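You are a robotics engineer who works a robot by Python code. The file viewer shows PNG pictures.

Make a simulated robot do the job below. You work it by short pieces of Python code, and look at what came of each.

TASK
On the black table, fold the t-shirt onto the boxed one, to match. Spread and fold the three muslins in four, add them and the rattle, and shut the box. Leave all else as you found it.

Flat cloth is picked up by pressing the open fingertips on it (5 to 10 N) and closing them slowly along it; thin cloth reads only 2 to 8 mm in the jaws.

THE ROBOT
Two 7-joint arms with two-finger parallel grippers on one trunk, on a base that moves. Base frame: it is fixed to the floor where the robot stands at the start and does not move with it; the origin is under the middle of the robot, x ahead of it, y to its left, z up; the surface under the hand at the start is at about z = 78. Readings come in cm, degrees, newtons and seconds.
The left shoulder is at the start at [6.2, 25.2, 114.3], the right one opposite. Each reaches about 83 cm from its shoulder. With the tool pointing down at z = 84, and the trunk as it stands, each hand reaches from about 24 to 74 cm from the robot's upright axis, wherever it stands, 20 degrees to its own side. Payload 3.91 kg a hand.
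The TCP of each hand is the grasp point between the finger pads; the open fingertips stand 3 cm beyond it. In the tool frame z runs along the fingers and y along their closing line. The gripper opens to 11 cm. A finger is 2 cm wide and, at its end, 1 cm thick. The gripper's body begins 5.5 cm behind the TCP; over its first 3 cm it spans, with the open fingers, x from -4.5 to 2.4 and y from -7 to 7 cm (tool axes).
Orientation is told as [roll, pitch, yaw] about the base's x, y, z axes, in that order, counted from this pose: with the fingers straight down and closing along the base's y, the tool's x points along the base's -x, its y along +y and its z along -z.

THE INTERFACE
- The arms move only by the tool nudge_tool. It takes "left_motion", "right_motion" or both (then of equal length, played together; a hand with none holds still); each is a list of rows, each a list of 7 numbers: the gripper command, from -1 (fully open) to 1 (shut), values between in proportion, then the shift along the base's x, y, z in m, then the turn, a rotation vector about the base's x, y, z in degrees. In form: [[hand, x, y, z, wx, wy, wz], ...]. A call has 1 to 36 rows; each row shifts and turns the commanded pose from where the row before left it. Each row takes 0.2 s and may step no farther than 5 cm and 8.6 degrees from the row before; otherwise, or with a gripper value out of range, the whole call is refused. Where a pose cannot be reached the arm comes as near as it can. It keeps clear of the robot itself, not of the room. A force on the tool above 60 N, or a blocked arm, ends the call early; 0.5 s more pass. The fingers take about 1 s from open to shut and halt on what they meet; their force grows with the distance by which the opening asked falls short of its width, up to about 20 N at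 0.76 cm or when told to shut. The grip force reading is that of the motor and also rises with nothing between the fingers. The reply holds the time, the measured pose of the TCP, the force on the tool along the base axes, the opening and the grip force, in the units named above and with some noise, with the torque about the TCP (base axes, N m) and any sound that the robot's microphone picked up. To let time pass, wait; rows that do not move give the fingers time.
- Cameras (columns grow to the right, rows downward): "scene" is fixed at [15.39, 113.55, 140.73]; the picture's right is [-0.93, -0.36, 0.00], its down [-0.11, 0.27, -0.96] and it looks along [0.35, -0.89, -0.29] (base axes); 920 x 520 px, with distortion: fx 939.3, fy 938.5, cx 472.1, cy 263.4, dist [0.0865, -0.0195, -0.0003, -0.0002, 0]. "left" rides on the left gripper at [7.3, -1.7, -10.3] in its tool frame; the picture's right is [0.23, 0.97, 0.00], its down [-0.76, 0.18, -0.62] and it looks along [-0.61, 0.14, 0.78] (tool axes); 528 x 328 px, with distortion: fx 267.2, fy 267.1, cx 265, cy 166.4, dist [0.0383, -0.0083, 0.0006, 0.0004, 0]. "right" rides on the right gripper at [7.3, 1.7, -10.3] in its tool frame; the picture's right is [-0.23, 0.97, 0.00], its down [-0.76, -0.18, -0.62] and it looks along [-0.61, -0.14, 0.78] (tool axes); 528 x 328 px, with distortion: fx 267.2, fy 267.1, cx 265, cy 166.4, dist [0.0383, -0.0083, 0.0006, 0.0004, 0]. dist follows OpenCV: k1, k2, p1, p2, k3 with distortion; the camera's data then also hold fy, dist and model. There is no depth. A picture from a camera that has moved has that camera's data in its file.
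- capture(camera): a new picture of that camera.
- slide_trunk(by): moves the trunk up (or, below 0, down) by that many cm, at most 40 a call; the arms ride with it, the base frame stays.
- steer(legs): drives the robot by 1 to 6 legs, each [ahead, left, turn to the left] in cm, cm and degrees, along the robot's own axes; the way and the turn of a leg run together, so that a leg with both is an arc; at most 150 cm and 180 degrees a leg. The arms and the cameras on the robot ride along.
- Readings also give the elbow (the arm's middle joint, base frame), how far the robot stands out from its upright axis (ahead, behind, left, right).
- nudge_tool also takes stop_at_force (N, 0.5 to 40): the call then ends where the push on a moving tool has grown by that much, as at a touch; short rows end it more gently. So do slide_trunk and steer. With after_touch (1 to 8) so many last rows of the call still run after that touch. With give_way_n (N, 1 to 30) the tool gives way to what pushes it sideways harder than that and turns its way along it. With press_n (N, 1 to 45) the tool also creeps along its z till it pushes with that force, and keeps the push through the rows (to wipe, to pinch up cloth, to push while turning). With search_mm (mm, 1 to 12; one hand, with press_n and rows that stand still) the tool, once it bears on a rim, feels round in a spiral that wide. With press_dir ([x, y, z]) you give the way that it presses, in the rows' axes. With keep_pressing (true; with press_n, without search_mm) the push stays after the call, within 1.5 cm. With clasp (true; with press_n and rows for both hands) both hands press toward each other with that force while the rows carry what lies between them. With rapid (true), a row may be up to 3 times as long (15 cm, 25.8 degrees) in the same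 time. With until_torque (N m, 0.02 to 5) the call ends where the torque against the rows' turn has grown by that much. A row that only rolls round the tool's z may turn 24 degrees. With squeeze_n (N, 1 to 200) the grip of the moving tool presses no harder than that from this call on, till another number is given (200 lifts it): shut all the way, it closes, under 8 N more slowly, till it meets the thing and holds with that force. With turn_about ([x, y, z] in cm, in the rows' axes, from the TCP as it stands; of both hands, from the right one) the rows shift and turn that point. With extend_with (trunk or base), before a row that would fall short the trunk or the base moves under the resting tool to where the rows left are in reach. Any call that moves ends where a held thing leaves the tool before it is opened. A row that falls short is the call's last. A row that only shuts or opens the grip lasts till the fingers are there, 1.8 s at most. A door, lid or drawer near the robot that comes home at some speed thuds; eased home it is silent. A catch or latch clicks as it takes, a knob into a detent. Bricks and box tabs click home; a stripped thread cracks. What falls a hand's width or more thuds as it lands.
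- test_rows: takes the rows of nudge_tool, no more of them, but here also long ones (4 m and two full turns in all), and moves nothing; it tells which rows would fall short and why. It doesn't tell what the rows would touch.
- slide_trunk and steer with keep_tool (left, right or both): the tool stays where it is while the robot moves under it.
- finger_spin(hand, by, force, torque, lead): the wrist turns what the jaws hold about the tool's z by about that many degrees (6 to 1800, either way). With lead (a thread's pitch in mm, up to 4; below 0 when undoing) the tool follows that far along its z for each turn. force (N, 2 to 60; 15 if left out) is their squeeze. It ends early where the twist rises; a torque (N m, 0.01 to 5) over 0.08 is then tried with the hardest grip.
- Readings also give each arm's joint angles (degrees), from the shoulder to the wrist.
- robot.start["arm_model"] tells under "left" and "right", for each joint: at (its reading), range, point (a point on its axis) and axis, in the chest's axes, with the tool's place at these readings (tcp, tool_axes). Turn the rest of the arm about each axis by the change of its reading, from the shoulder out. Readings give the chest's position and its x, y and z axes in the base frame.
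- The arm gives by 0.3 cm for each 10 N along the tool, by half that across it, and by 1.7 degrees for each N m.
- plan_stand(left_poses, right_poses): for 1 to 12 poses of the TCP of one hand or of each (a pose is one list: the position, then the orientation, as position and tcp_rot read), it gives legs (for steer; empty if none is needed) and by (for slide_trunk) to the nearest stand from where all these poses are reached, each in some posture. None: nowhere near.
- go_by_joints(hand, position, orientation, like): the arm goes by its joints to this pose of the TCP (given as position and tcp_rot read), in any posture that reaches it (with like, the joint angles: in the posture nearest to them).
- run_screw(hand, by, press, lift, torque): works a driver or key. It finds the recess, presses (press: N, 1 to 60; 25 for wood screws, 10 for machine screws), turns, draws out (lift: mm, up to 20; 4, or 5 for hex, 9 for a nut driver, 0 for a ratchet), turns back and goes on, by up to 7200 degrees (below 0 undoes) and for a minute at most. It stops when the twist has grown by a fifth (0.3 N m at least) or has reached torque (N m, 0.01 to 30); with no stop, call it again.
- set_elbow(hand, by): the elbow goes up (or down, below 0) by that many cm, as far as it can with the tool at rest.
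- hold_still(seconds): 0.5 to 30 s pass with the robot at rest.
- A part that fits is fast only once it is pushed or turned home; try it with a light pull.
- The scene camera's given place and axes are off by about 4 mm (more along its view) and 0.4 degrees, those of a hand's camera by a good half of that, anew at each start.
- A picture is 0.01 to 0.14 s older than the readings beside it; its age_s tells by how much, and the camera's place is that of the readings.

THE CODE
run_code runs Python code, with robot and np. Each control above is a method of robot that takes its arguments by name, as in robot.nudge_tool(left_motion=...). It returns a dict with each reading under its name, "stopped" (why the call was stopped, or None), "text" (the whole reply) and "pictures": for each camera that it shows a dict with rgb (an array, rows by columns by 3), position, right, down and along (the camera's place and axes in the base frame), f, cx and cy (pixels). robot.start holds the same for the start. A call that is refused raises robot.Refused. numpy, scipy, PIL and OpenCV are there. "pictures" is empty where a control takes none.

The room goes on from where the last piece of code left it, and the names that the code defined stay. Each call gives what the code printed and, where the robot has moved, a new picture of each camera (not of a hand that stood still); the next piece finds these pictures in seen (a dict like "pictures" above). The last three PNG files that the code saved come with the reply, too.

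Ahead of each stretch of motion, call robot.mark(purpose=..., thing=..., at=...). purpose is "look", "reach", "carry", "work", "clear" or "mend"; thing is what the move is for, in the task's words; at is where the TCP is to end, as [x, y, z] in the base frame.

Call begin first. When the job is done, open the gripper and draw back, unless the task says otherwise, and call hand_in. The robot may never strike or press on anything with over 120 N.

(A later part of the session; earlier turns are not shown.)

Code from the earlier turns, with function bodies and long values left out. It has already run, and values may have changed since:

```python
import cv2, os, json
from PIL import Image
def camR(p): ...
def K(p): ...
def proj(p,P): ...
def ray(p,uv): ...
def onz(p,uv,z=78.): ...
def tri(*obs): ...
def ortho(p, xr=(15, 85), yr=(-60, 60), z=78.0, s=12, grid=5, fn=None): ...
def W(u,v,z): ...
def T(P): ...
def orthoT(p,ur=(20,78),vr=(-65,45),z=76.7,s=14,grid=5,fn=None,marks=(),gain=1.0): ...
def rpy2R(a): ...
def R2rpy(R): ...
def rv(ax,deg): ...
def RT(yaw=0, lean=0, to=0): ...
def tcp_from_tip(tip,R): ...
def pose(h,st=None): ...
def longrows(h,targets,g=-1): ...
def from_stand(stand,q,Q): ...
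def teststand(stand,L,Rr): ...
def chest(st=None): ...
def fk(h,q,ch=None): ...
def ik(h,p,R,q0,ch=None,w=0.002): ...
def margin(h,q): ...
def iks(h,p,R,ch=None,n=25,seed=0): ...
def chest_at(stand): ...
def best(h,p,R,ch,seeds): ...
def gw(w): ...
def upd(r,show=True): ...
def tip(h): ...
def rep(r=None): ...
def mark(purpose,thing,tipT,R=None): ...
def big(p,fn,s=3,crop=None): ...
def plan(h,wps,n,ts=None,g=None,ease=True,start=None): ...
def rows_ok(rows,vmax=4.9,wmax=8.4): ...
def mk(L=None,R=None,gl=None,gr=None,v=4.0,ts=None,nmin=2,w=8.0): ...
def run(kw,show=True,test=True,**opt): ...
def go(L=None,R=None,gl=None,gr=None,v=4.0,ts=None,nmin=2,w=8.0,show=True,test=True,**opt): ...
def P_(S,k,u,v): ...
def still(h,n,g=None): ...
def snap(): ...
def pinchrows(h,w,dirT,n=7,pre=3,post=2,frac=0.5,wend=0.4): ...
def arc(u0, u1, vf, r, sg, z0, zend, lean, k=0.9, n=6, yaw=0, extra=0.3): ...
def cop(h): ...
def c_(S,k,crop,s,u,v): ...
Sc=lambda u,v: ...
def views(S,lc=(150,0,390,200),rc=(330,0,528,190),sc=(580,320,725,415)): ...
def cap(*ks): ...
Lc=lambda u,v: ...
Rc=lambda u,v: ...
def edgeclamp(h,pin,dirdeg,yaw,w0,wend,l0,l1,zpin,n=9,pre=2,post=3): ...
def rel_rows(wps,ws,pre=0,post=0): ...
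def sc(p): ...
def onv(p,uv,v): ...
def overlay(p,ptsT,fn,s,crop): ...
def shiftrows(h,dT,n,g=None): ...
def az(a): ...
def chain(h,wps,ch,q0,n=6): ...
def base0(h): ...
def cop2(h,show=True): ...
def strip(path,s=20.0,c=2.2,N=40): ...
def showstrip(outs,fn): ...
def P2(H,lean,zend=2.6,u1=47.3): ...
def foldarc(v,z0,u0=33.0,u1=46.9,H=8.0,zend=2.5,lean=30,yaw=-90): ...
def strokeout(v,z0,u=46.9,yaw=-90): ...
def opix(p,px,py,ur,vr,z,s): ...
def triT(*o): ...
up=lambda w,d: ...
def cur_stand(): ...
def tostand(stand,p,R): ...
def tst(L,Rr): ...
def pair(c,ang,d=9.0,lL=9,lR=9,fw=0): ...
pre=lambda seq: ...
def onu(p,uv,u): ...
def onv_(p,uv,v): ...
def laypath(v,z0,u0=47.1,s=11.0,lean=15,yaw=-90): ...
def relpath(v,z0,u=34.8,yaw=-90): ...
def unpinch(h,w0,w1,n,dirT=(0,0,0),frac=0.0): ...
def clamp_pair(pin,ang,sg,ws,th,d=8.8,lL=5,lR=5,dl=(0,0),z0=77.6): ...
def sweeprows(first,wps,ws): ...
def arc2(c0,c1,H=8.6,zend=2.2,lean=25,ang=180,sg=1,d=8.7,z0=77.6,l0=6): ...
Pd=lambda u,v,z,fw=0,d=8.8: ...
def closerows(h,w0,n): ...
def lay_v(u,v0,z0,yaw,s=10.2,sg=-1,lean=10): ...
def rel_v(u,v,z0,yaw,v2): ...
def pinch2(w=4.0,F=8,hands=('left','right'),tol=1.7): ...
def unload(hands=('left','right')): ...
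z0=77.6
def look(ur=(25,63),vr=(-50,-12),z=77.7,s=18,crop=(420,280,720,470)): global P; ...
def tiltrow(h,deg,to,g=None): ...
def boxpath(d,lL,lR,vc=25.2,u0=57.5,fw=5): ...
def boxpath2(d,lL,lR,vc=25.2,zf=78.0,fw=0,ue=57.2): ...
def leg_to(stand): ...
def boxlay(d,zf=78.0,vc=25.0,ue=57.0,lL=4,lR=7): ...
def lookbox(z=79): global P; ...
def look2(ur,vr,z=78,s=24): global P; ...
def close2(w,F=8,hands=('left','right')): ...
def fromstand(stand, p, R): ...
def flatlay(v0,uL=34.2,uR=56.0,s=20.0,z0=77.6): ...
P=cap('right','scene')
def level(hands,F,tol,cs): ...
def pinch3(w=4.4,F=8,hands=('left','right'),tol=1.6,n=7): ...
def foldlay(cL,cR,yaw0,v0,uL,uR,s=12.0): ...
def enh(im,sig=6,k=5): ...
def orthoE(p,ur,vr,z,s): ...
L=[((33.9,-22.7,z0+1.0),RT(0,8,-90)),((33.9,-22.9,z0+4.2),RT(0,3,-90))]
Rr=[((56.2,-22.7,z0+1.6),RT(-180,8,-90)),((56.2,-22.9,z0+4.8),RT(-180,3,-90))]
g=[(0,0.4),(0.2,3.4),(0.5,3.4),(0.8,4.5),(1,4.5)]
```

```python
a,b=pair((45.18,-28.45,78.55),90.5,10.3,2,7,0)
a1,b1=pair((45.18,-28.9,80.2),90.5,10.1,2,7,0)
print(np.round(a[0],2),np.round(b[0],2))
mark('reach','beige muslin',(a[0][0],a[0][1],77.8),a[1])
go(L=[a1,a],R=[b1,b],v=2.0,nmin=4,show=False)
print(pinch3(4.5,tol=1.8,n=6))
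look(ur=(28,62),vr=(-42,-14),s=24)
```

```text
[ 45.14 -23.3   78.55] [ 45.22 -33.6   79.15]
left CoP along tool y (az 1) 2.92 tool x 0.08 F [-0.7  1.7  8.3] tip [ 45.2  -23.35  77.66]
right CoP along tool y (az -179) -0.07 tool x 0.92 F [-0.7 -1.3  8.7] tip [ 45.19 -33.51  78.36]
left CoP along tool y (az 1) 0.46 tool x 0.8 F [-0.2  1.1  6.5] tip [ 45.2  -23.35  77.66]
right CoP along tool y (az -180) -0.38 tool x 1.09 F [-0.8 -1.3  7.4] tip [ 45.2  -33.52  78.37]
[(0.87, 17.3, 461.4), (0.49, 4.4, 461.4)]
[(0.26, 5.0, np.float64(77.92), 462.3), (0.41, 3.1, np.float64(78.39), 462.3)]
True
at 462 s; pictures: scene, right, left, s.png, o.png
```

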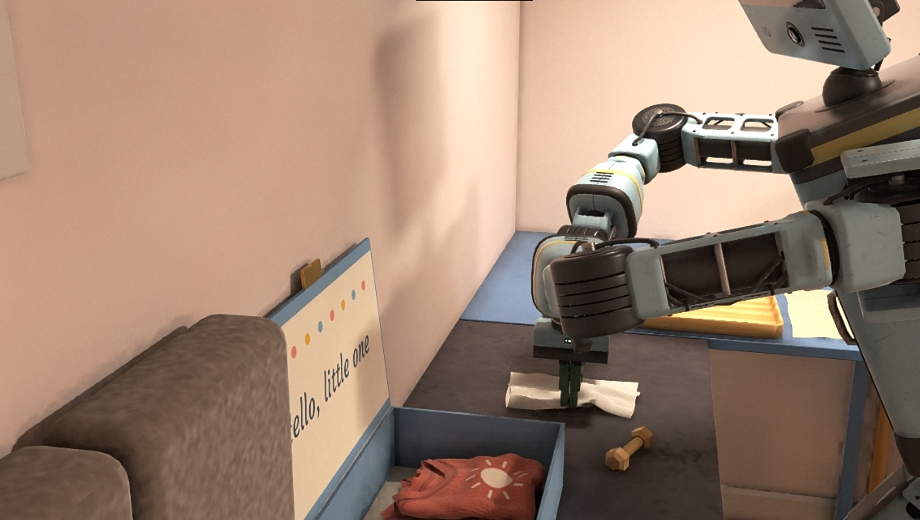

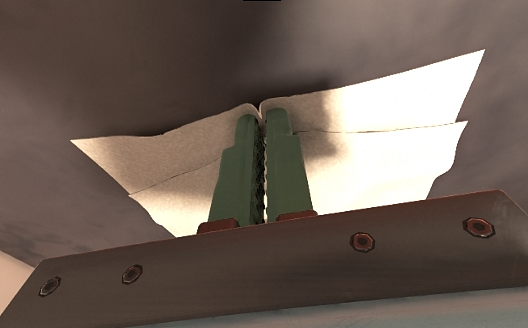

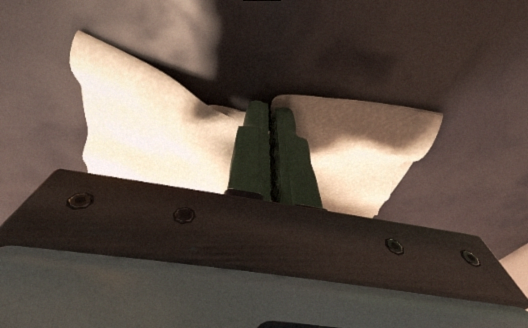

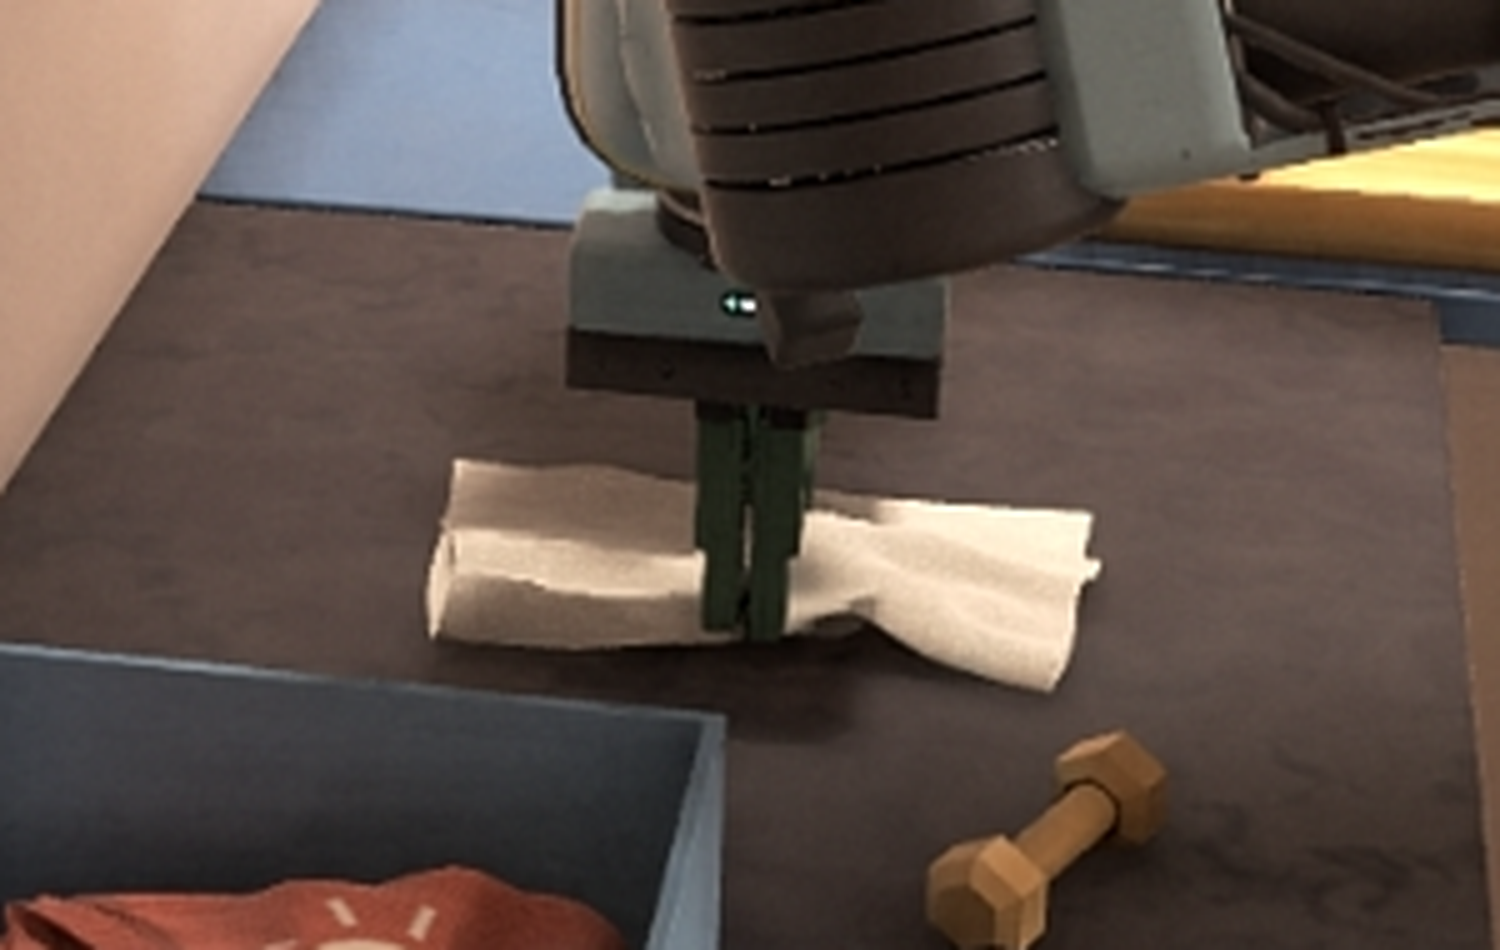

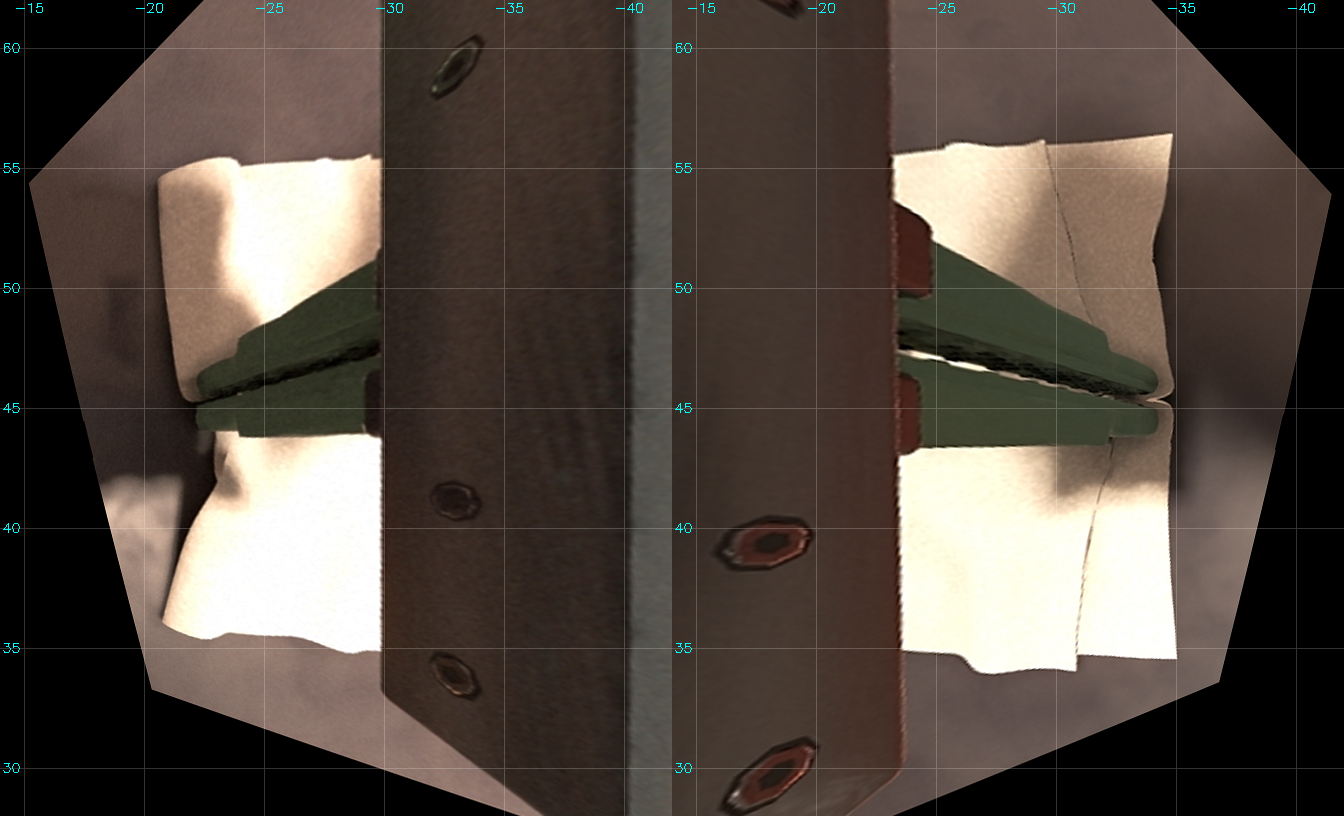

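```python
mark('mend','beige muslin',(34.5,-32.5,82),RT(0))
run({h+'_motion':unpinch(h,0.4,4.4,6)+still(h,1,4.4) for h in ('left','right')},test=False,press_n=4,show=False)
L=[];Rr=[]
for cc,ang,d,z,lL,lR in [((45.18,-28.45),90.5,10.4,81,2,6),((45.3,-30.5),135,17,83.5,1,2),((45.5,-32.5),180,22.4,82.5,0,0)]:
    a,b=pair((*cc,z),ang,d,lL,lR,0); L.append(a); Rr.append(b)
go(L=L,R=Rr,gl=[(0,4.4),(0.4,4.4),(1,3.6)],gr=[(0,4.4),(0.4,4.4),(1,3.6)],v=3.2,show=False)
look(ur=(28,62),vr=(-42,-14),s=24)
Image.fromarray(np.hstack([orthoE(P['left'],(30,46),(-38,-20),77.8,40),orthoE(P['right'],(44,60),(-38,-20),78.4,40)])).save('e.png')
```

```text
at 473 s; pictures: scene, right, left, s.png, o.png, e.png
```

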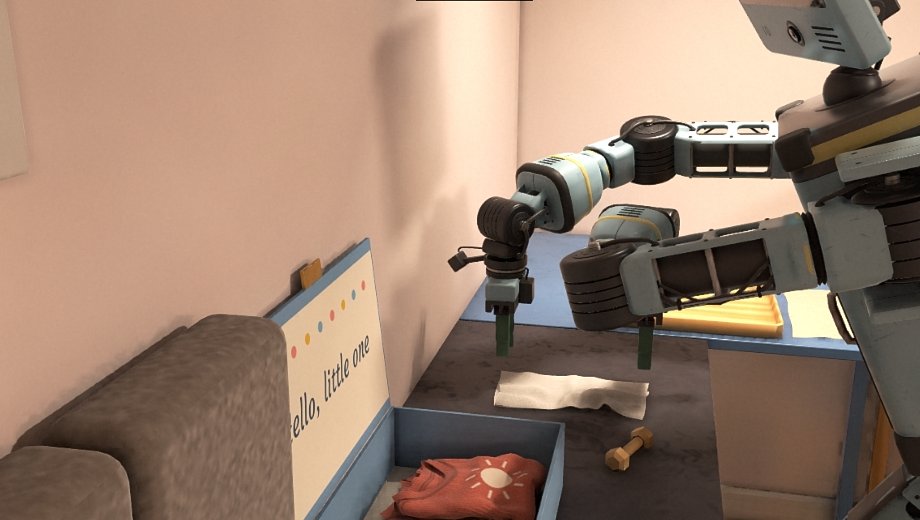

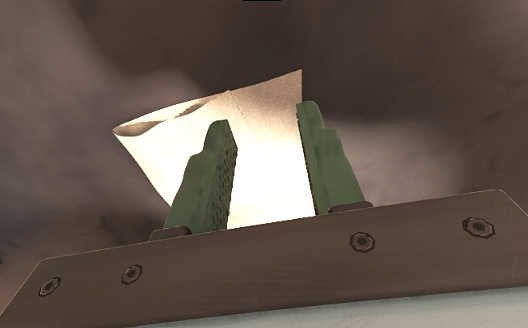

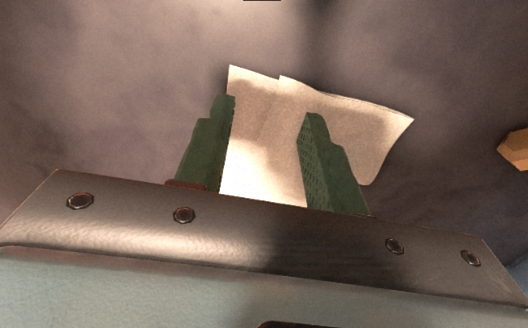

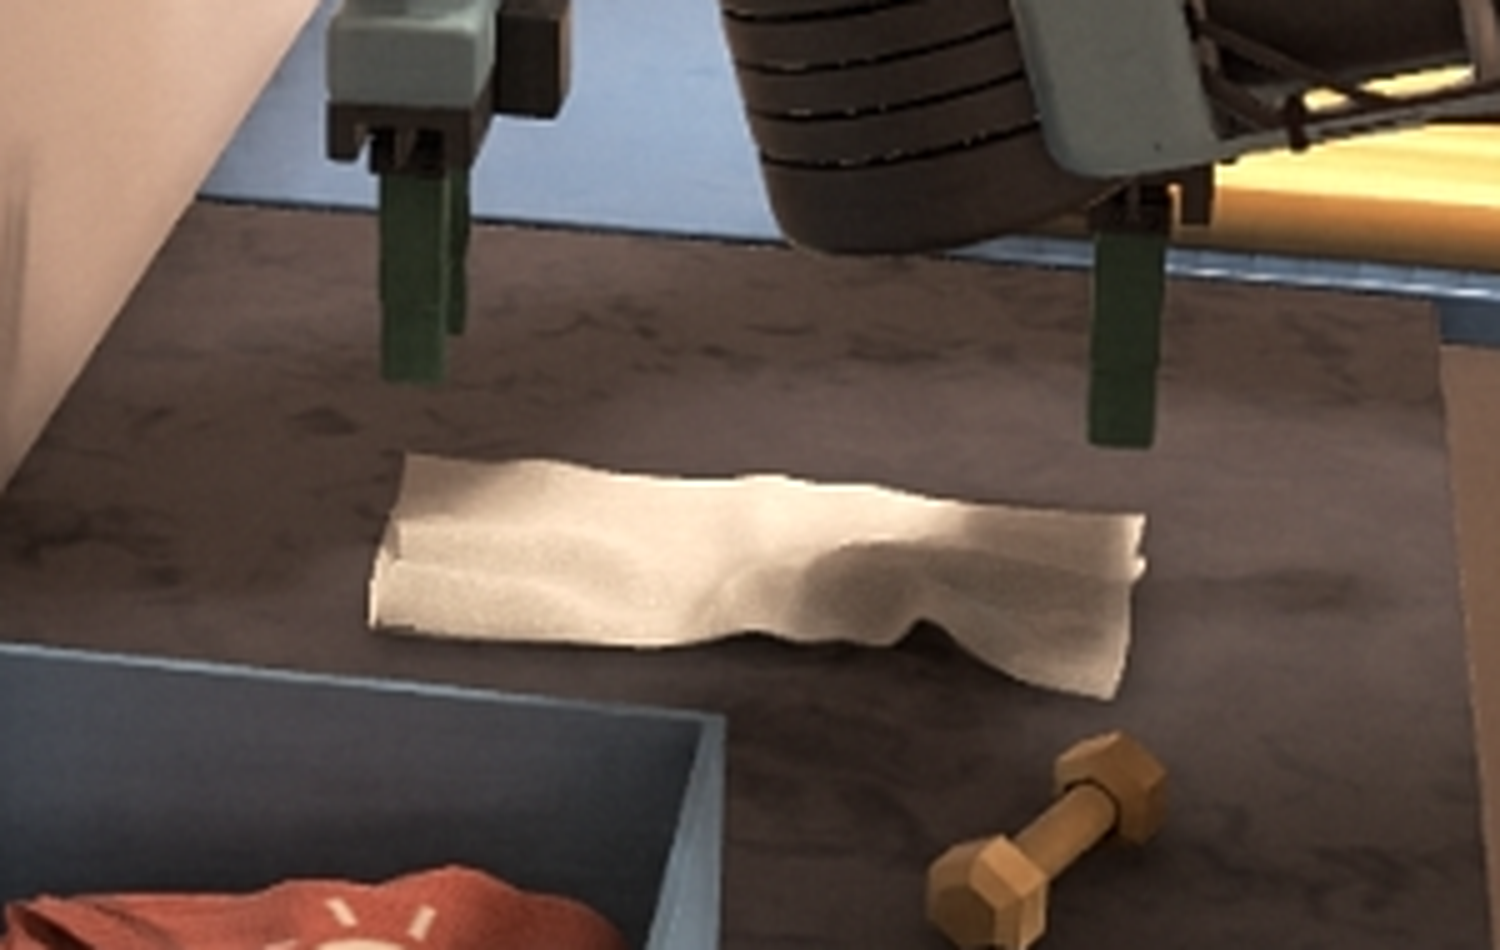

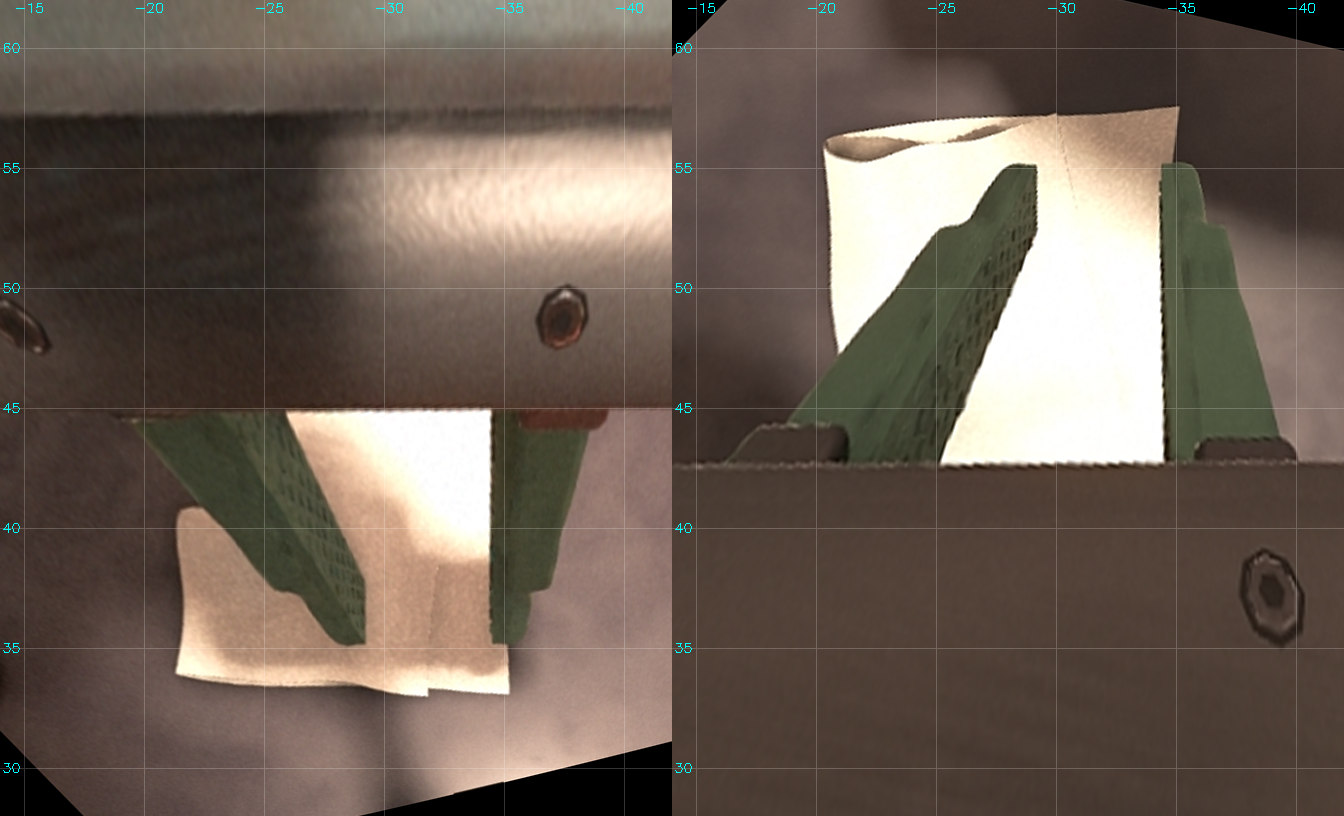

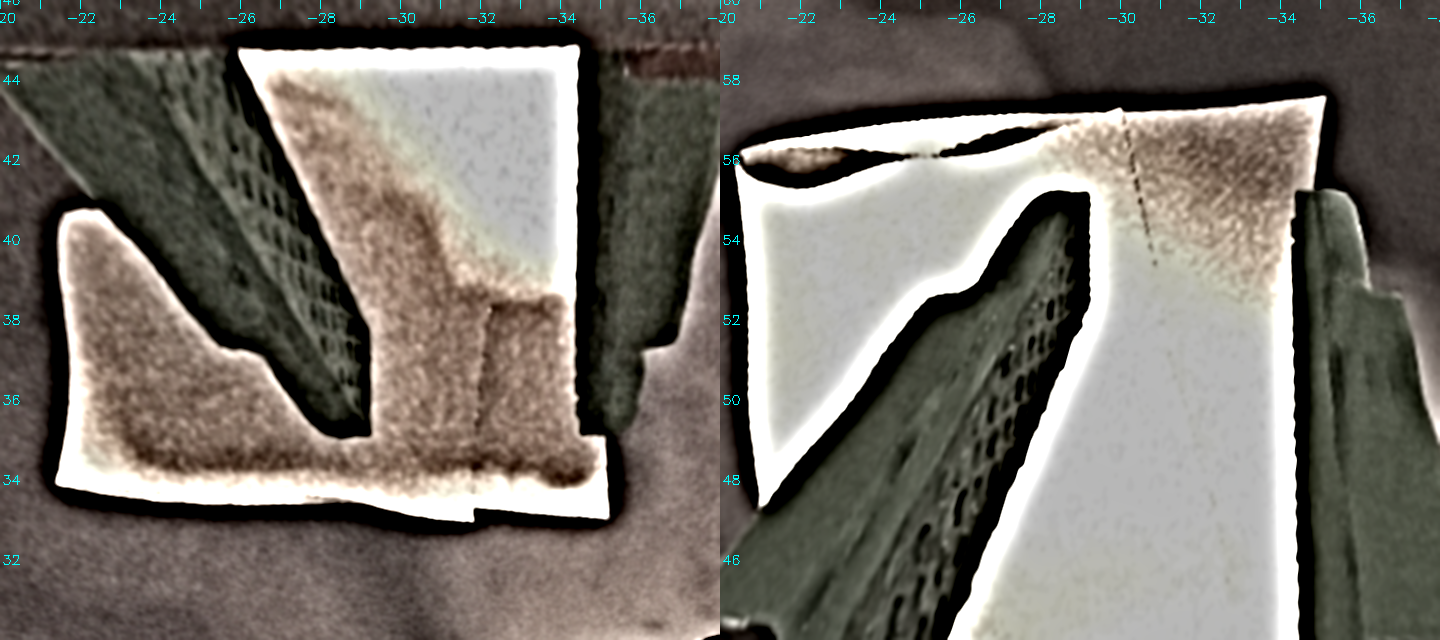

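```python
a=((34.55,-28.8,78.6),RT(-2)); b=((55.4,-27.2,79.2),RT(-173,0.3,97))
mark('mend','beige muslin',(34.55,-28.8,77.8),a[1])
go(L=[up(a,1.5),a],R=[up(b,1.5),b],gl=4.3,gr=4.3,v=2.5,show=False)
print(pinch3(4.3,F=7,n=6))
look(ur=(28,62),vr=(-42,-14),s=24)
```

```text
left CoP along tool y (az 88) 0.9 tool x -0.73 F [0.3 1.1 7.7] tip [ 34.51 -28.76  77.78]
right CoP along tool y (az -83) -0.43 tool x -0.1 F [-1.3 -1.3  9. ] tip [ 55.47 -27.21  78.34]
[(0.41, 3.3, 483.8), (0.42, 3.8, 483.8)]
[(0.22, 20.4, np.float64(77.83), 484.7), (0.2, 19.8, np.float64(78.41), 484.7)]
True
at 485 s; pictures: scene, right, left, s.png, o.png
```

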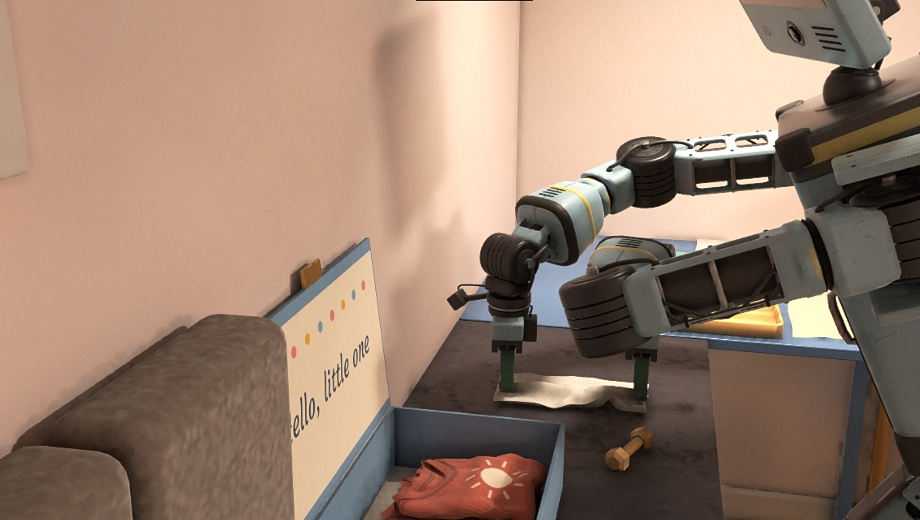

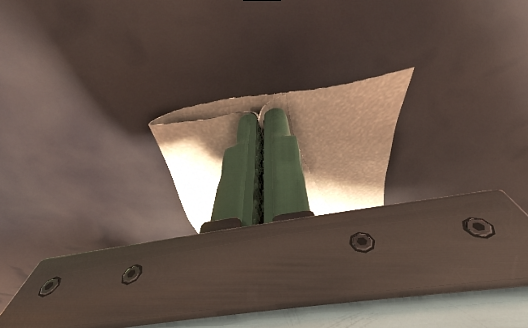

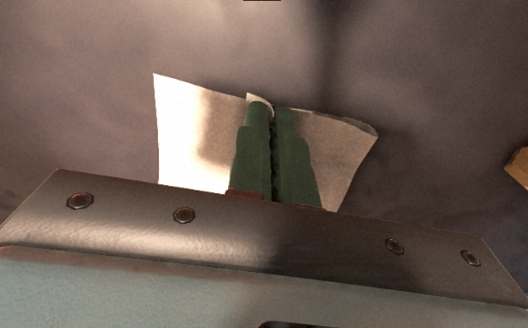

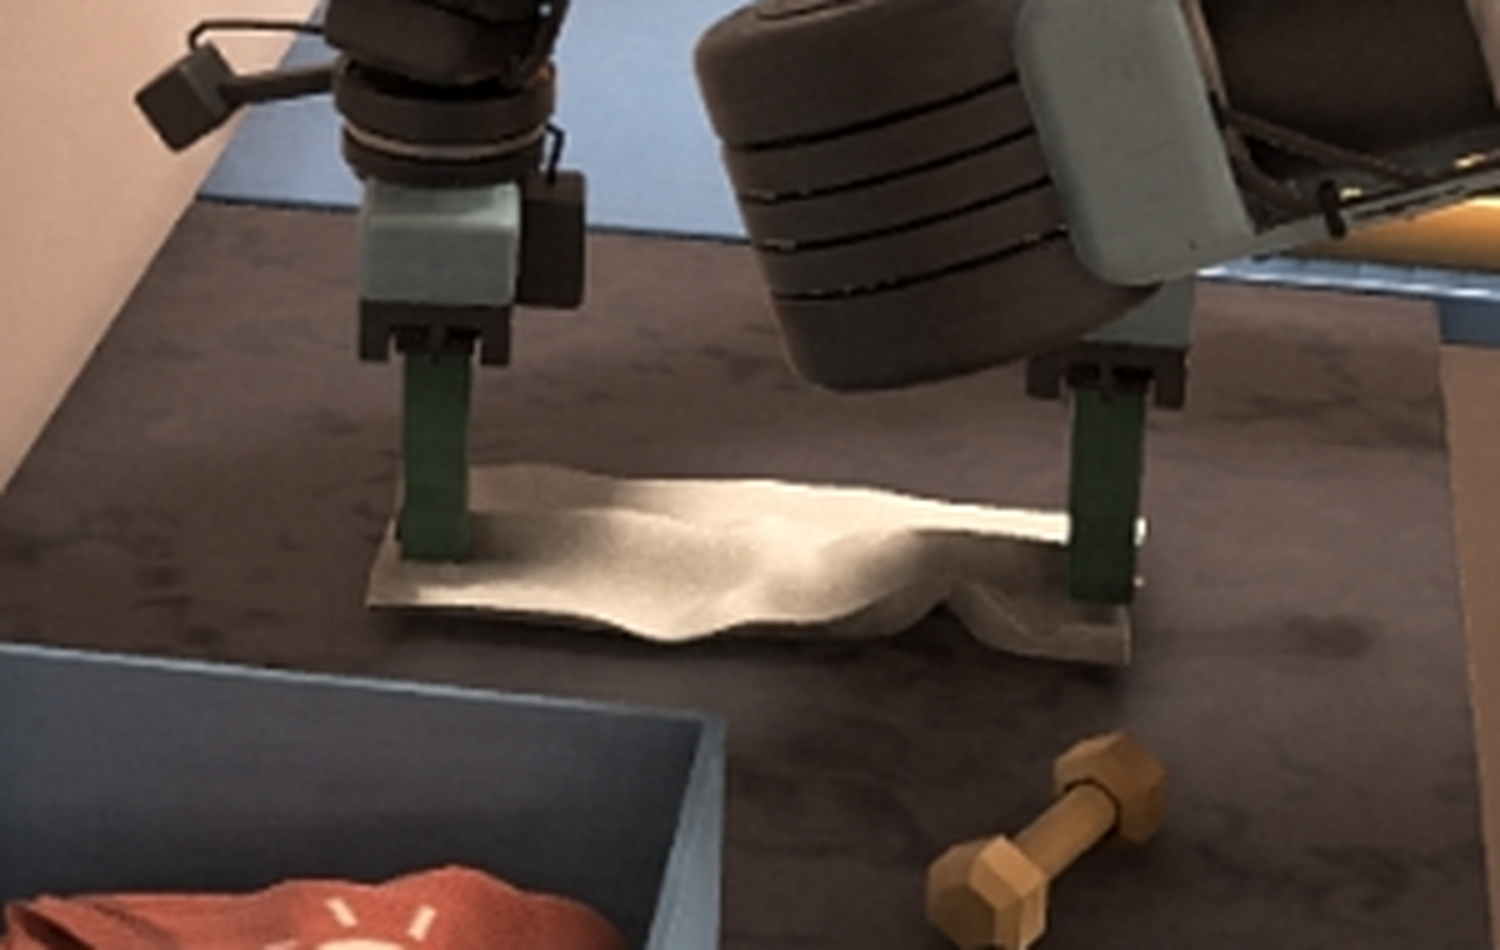

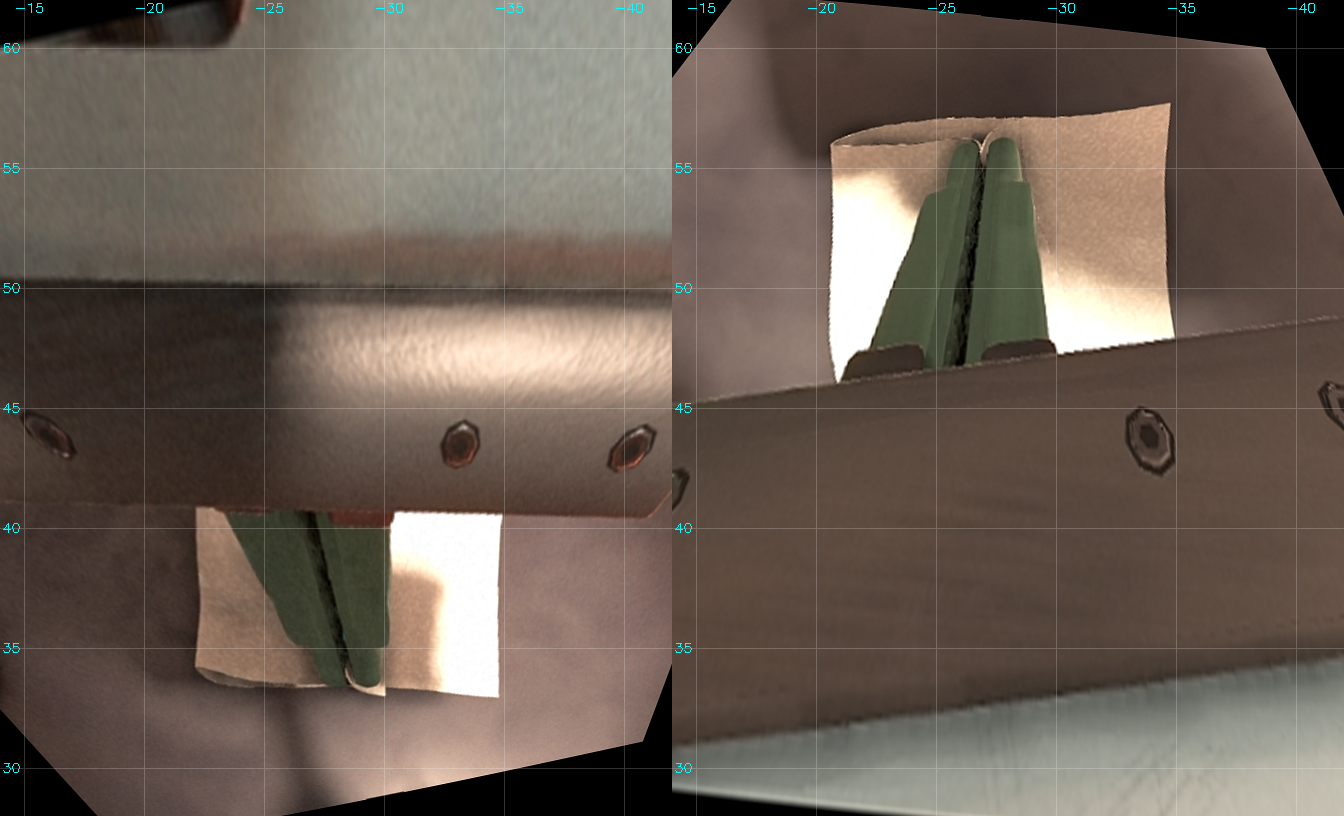

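```python
L=[((34.5,v,z0+h),RT(y)) for v,h,y in [(-28.3,2.2,-2),(-25.5,6.0,-1),(-22.8,9.0,0),(-24.2,6.9,0),(-27.2,3.9,0),(-28.0,2.2,0),(-28.0,0.55,0)]]
Rr=[((u,v,z0+.6+h),RT(y)) for u,v,h,y in [(55.5,-26.8,2.2,-174),(55.6,-24.3,6.0,-177),(55.65,-22.0,9.0,-180),(55.65,-23.8,6.9,-180),(55.65,-27.1,3.9,-180),(55.65,-28.0,2.2,-180),(55.65,-28.0,0.55,-180)]]
mark('mend','beige muslin',L[-1][0],L[-1][1])
go(L=L,R=Rr,v=2.0)
look(ur=(28,62),vr=(-42,-14),s=24)
```

```text
> left joints allow a turn about the tool's z of: [280.0, -80.0]
  > right joints allow a turn about the tool's z of: [120.0, -220.0]
 t=488.7 left: tip [ 34.46 -28.04  78.17] rot [0.3, 0.0, 9.9] F [-0.5, -0.7, 0.1] open 0.2 gf 19.5 q [95, 12, -95, 108, 67, -88, 104] el [ 39.   2. 102.]
 t=488.7 right: tip [ 55.59 -27.97  78.7 ] rot [-0.1, 0.0, -170.3] F [-0.6, 0.1, -0.5] open 0.2 gf 20.6 q [110, 1, -109, 60, -85, 71, 54] el [ 36. -50. 110.]
at 489 s; pictures: scene, right, left, s.png, o.png
```

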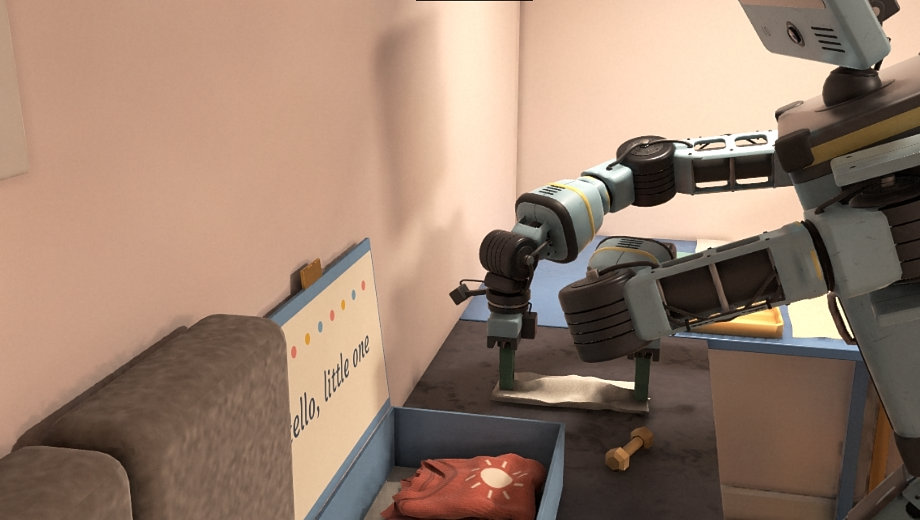

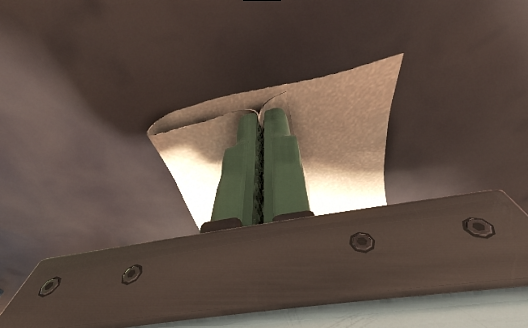

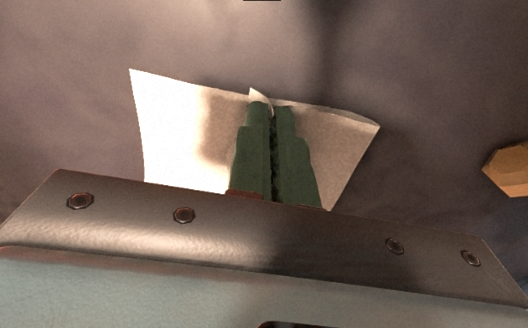

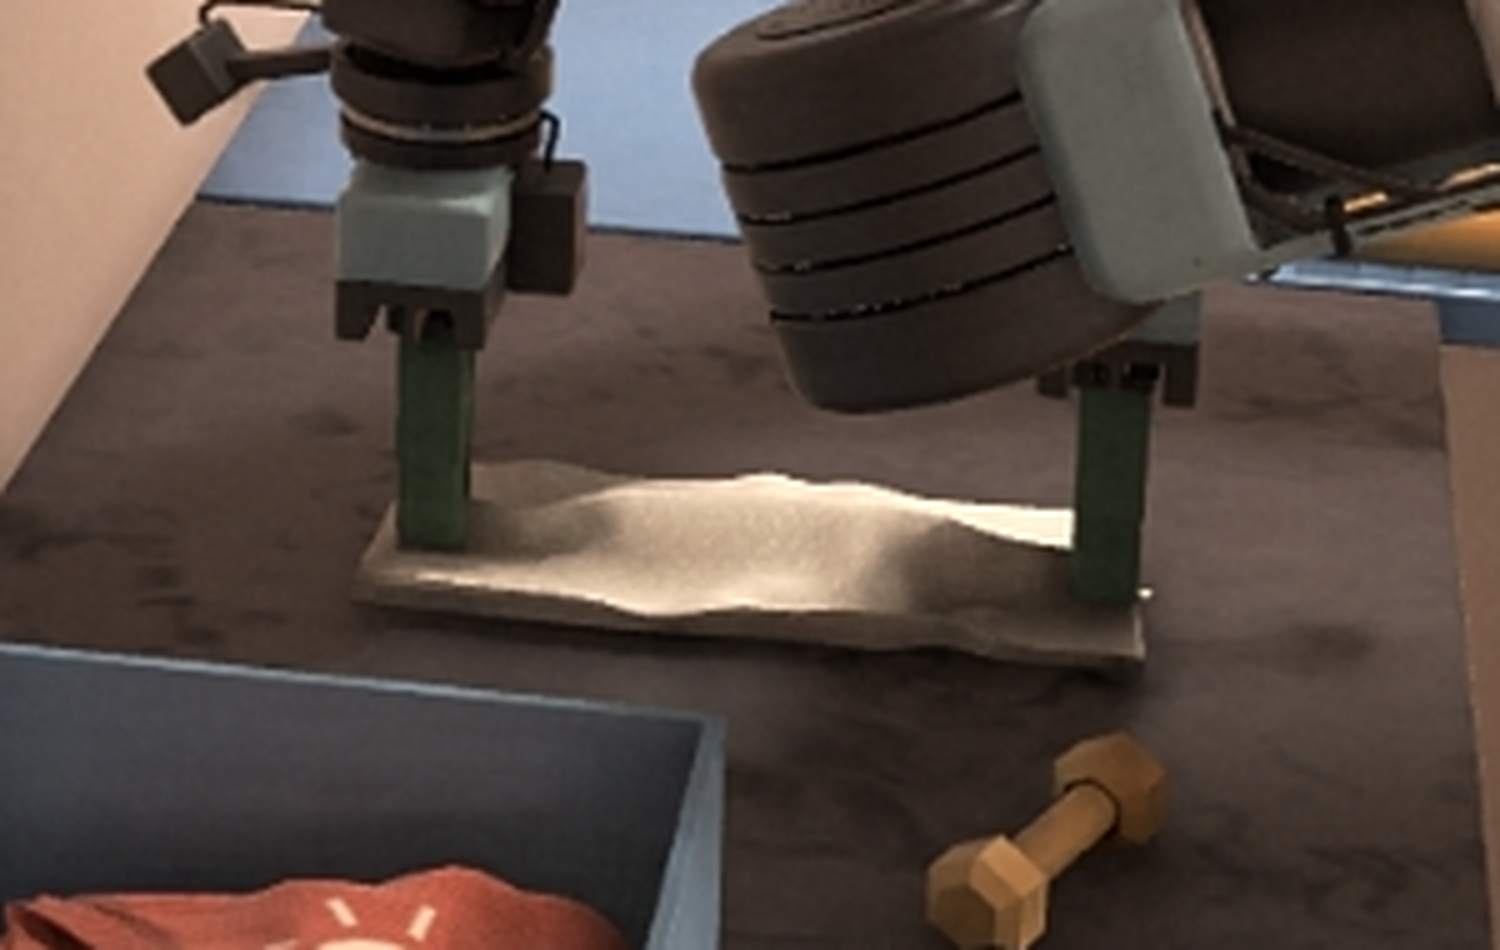

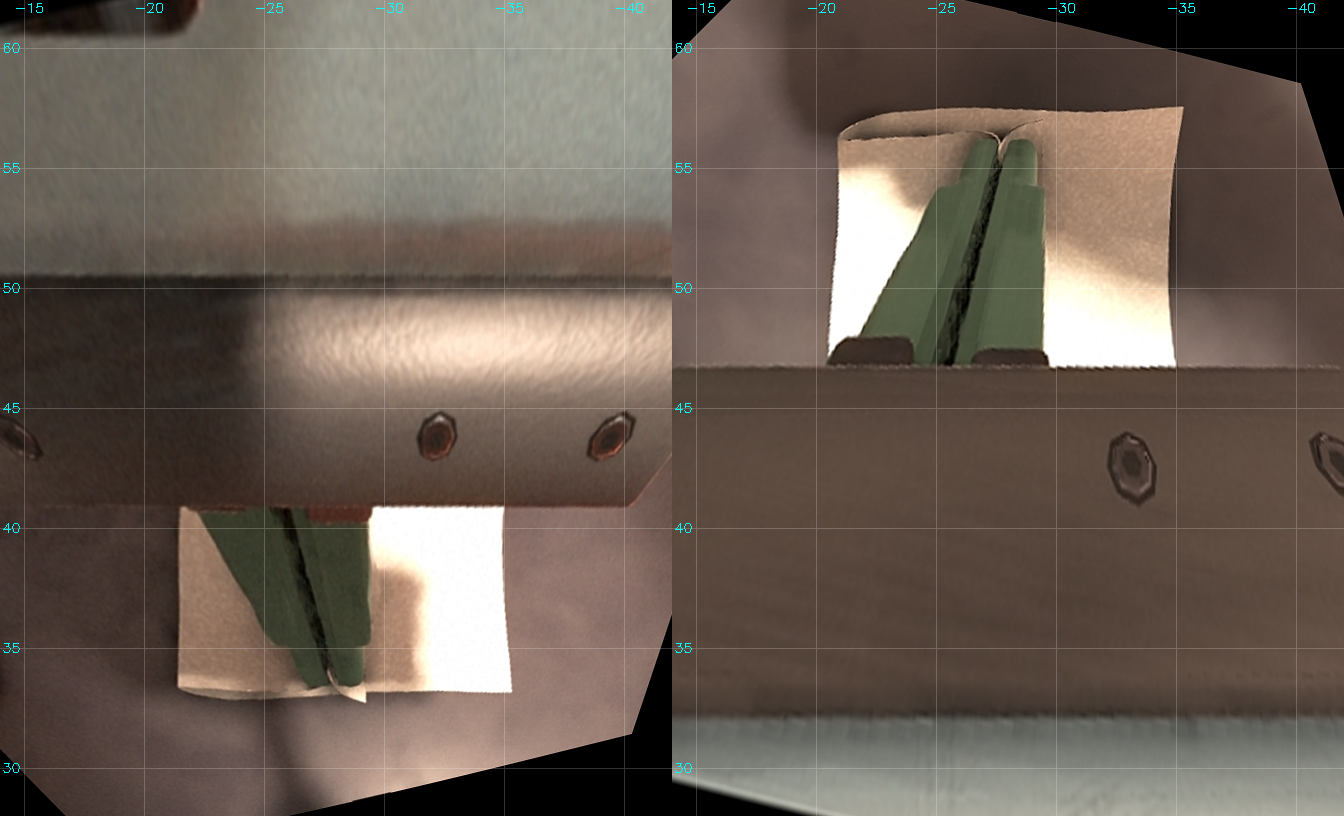

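```python
L=[((34.5,v,z0+h),RT(0,l,90)) for v,h,l in [(-28.4,1.3,0),(-29.1,1.2,0.4),(-29.1,0.5,0.7)]]
Rr=[((55.7,v,z0+.6+h),RT(-180,l,90)) for v,h,l in [(-28.4,1.3,0),(-29.3,1.2,0.4),(-29.3,0.5,0.8)]]
mark('work','beige muslin',(34.5,-30.8,77.8),RT(0))
go(L=L,R=Rr,v=1.2,nmin=4,show=False)
base0('left');base0('right')
run({h+'_motion':still(h,4) for h in ('left','right')},test=False,press_n=5,keep_pressing=True,show=False)
cop2('left');cop2('right')
d=tuple(az(-90))
run({'left_motion':unpinch('left',0.2,3.6,7,d,0.5)+still('left',1,3.6),'right_motion':unpinch('right',0.2,3.3,7,d,0.5)+still('right',1,3.3)},test=False,press_n=5,keep_pressing=True)
cop2('left');cop2('right')
look(ur=(28,62),vr=(-42,-14),s=24)
Image.fromarray(np.hstack([orthoE(P['left'],(30,46),(-38,-20),77.8,40),orthoE(P['right'],(44,60),(-38,-20),78.4,40)])).save('e.png')
```

```text
left CoP along tool y (az 90) -0.62 tool x -0.45 F [0.8 0.8 5.2] tip [ 34.49 -29.09  77.77]
right CoP along tool y (az -90) 0.39 tool x 0.11 F [-0.6 -1.1  7. ] tip [ 55.7  -29.24  78.33]
  > left joints allow a turn about the tool's z of: [280.0, -90.0]
  > right joints allow a turn about the tool's z of: [120.0, -220.0]
 t=493.0 left: tip [ 34.46 -30.7   77.79] rot [0.4, -0.2, 10.0] F [-1.4, 0.6, 5.3] open 3.5 gf 0.1 q [94, 7, -95, 103, 67, -88, 104] el [ 39.  -0. 102.]
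 t=493.0 right: tip [ 55.69 -30.68  78.36] rot [-0.5, -0.1, -170.0] F [-0.7, 1.8, 5.0] open 3.28 gf 0.0 q [110, 5, -109, 63, -86, 70, 52] el [ 36. -52. 111.]
left CoP along tool y (az 90) -3.11 tool x -0.25 F [-0.5  1.3  5.2] tip [ 34.46 -30.7   77.79]
right CoP along tool y (az -90) 1.63 tool x 0.03 F [0.4 1.6 5.6] tip [ 55.69 -30.68  78.36]
at 493 s; pictures: scene, right, left, s.png, o.png, e.png
```

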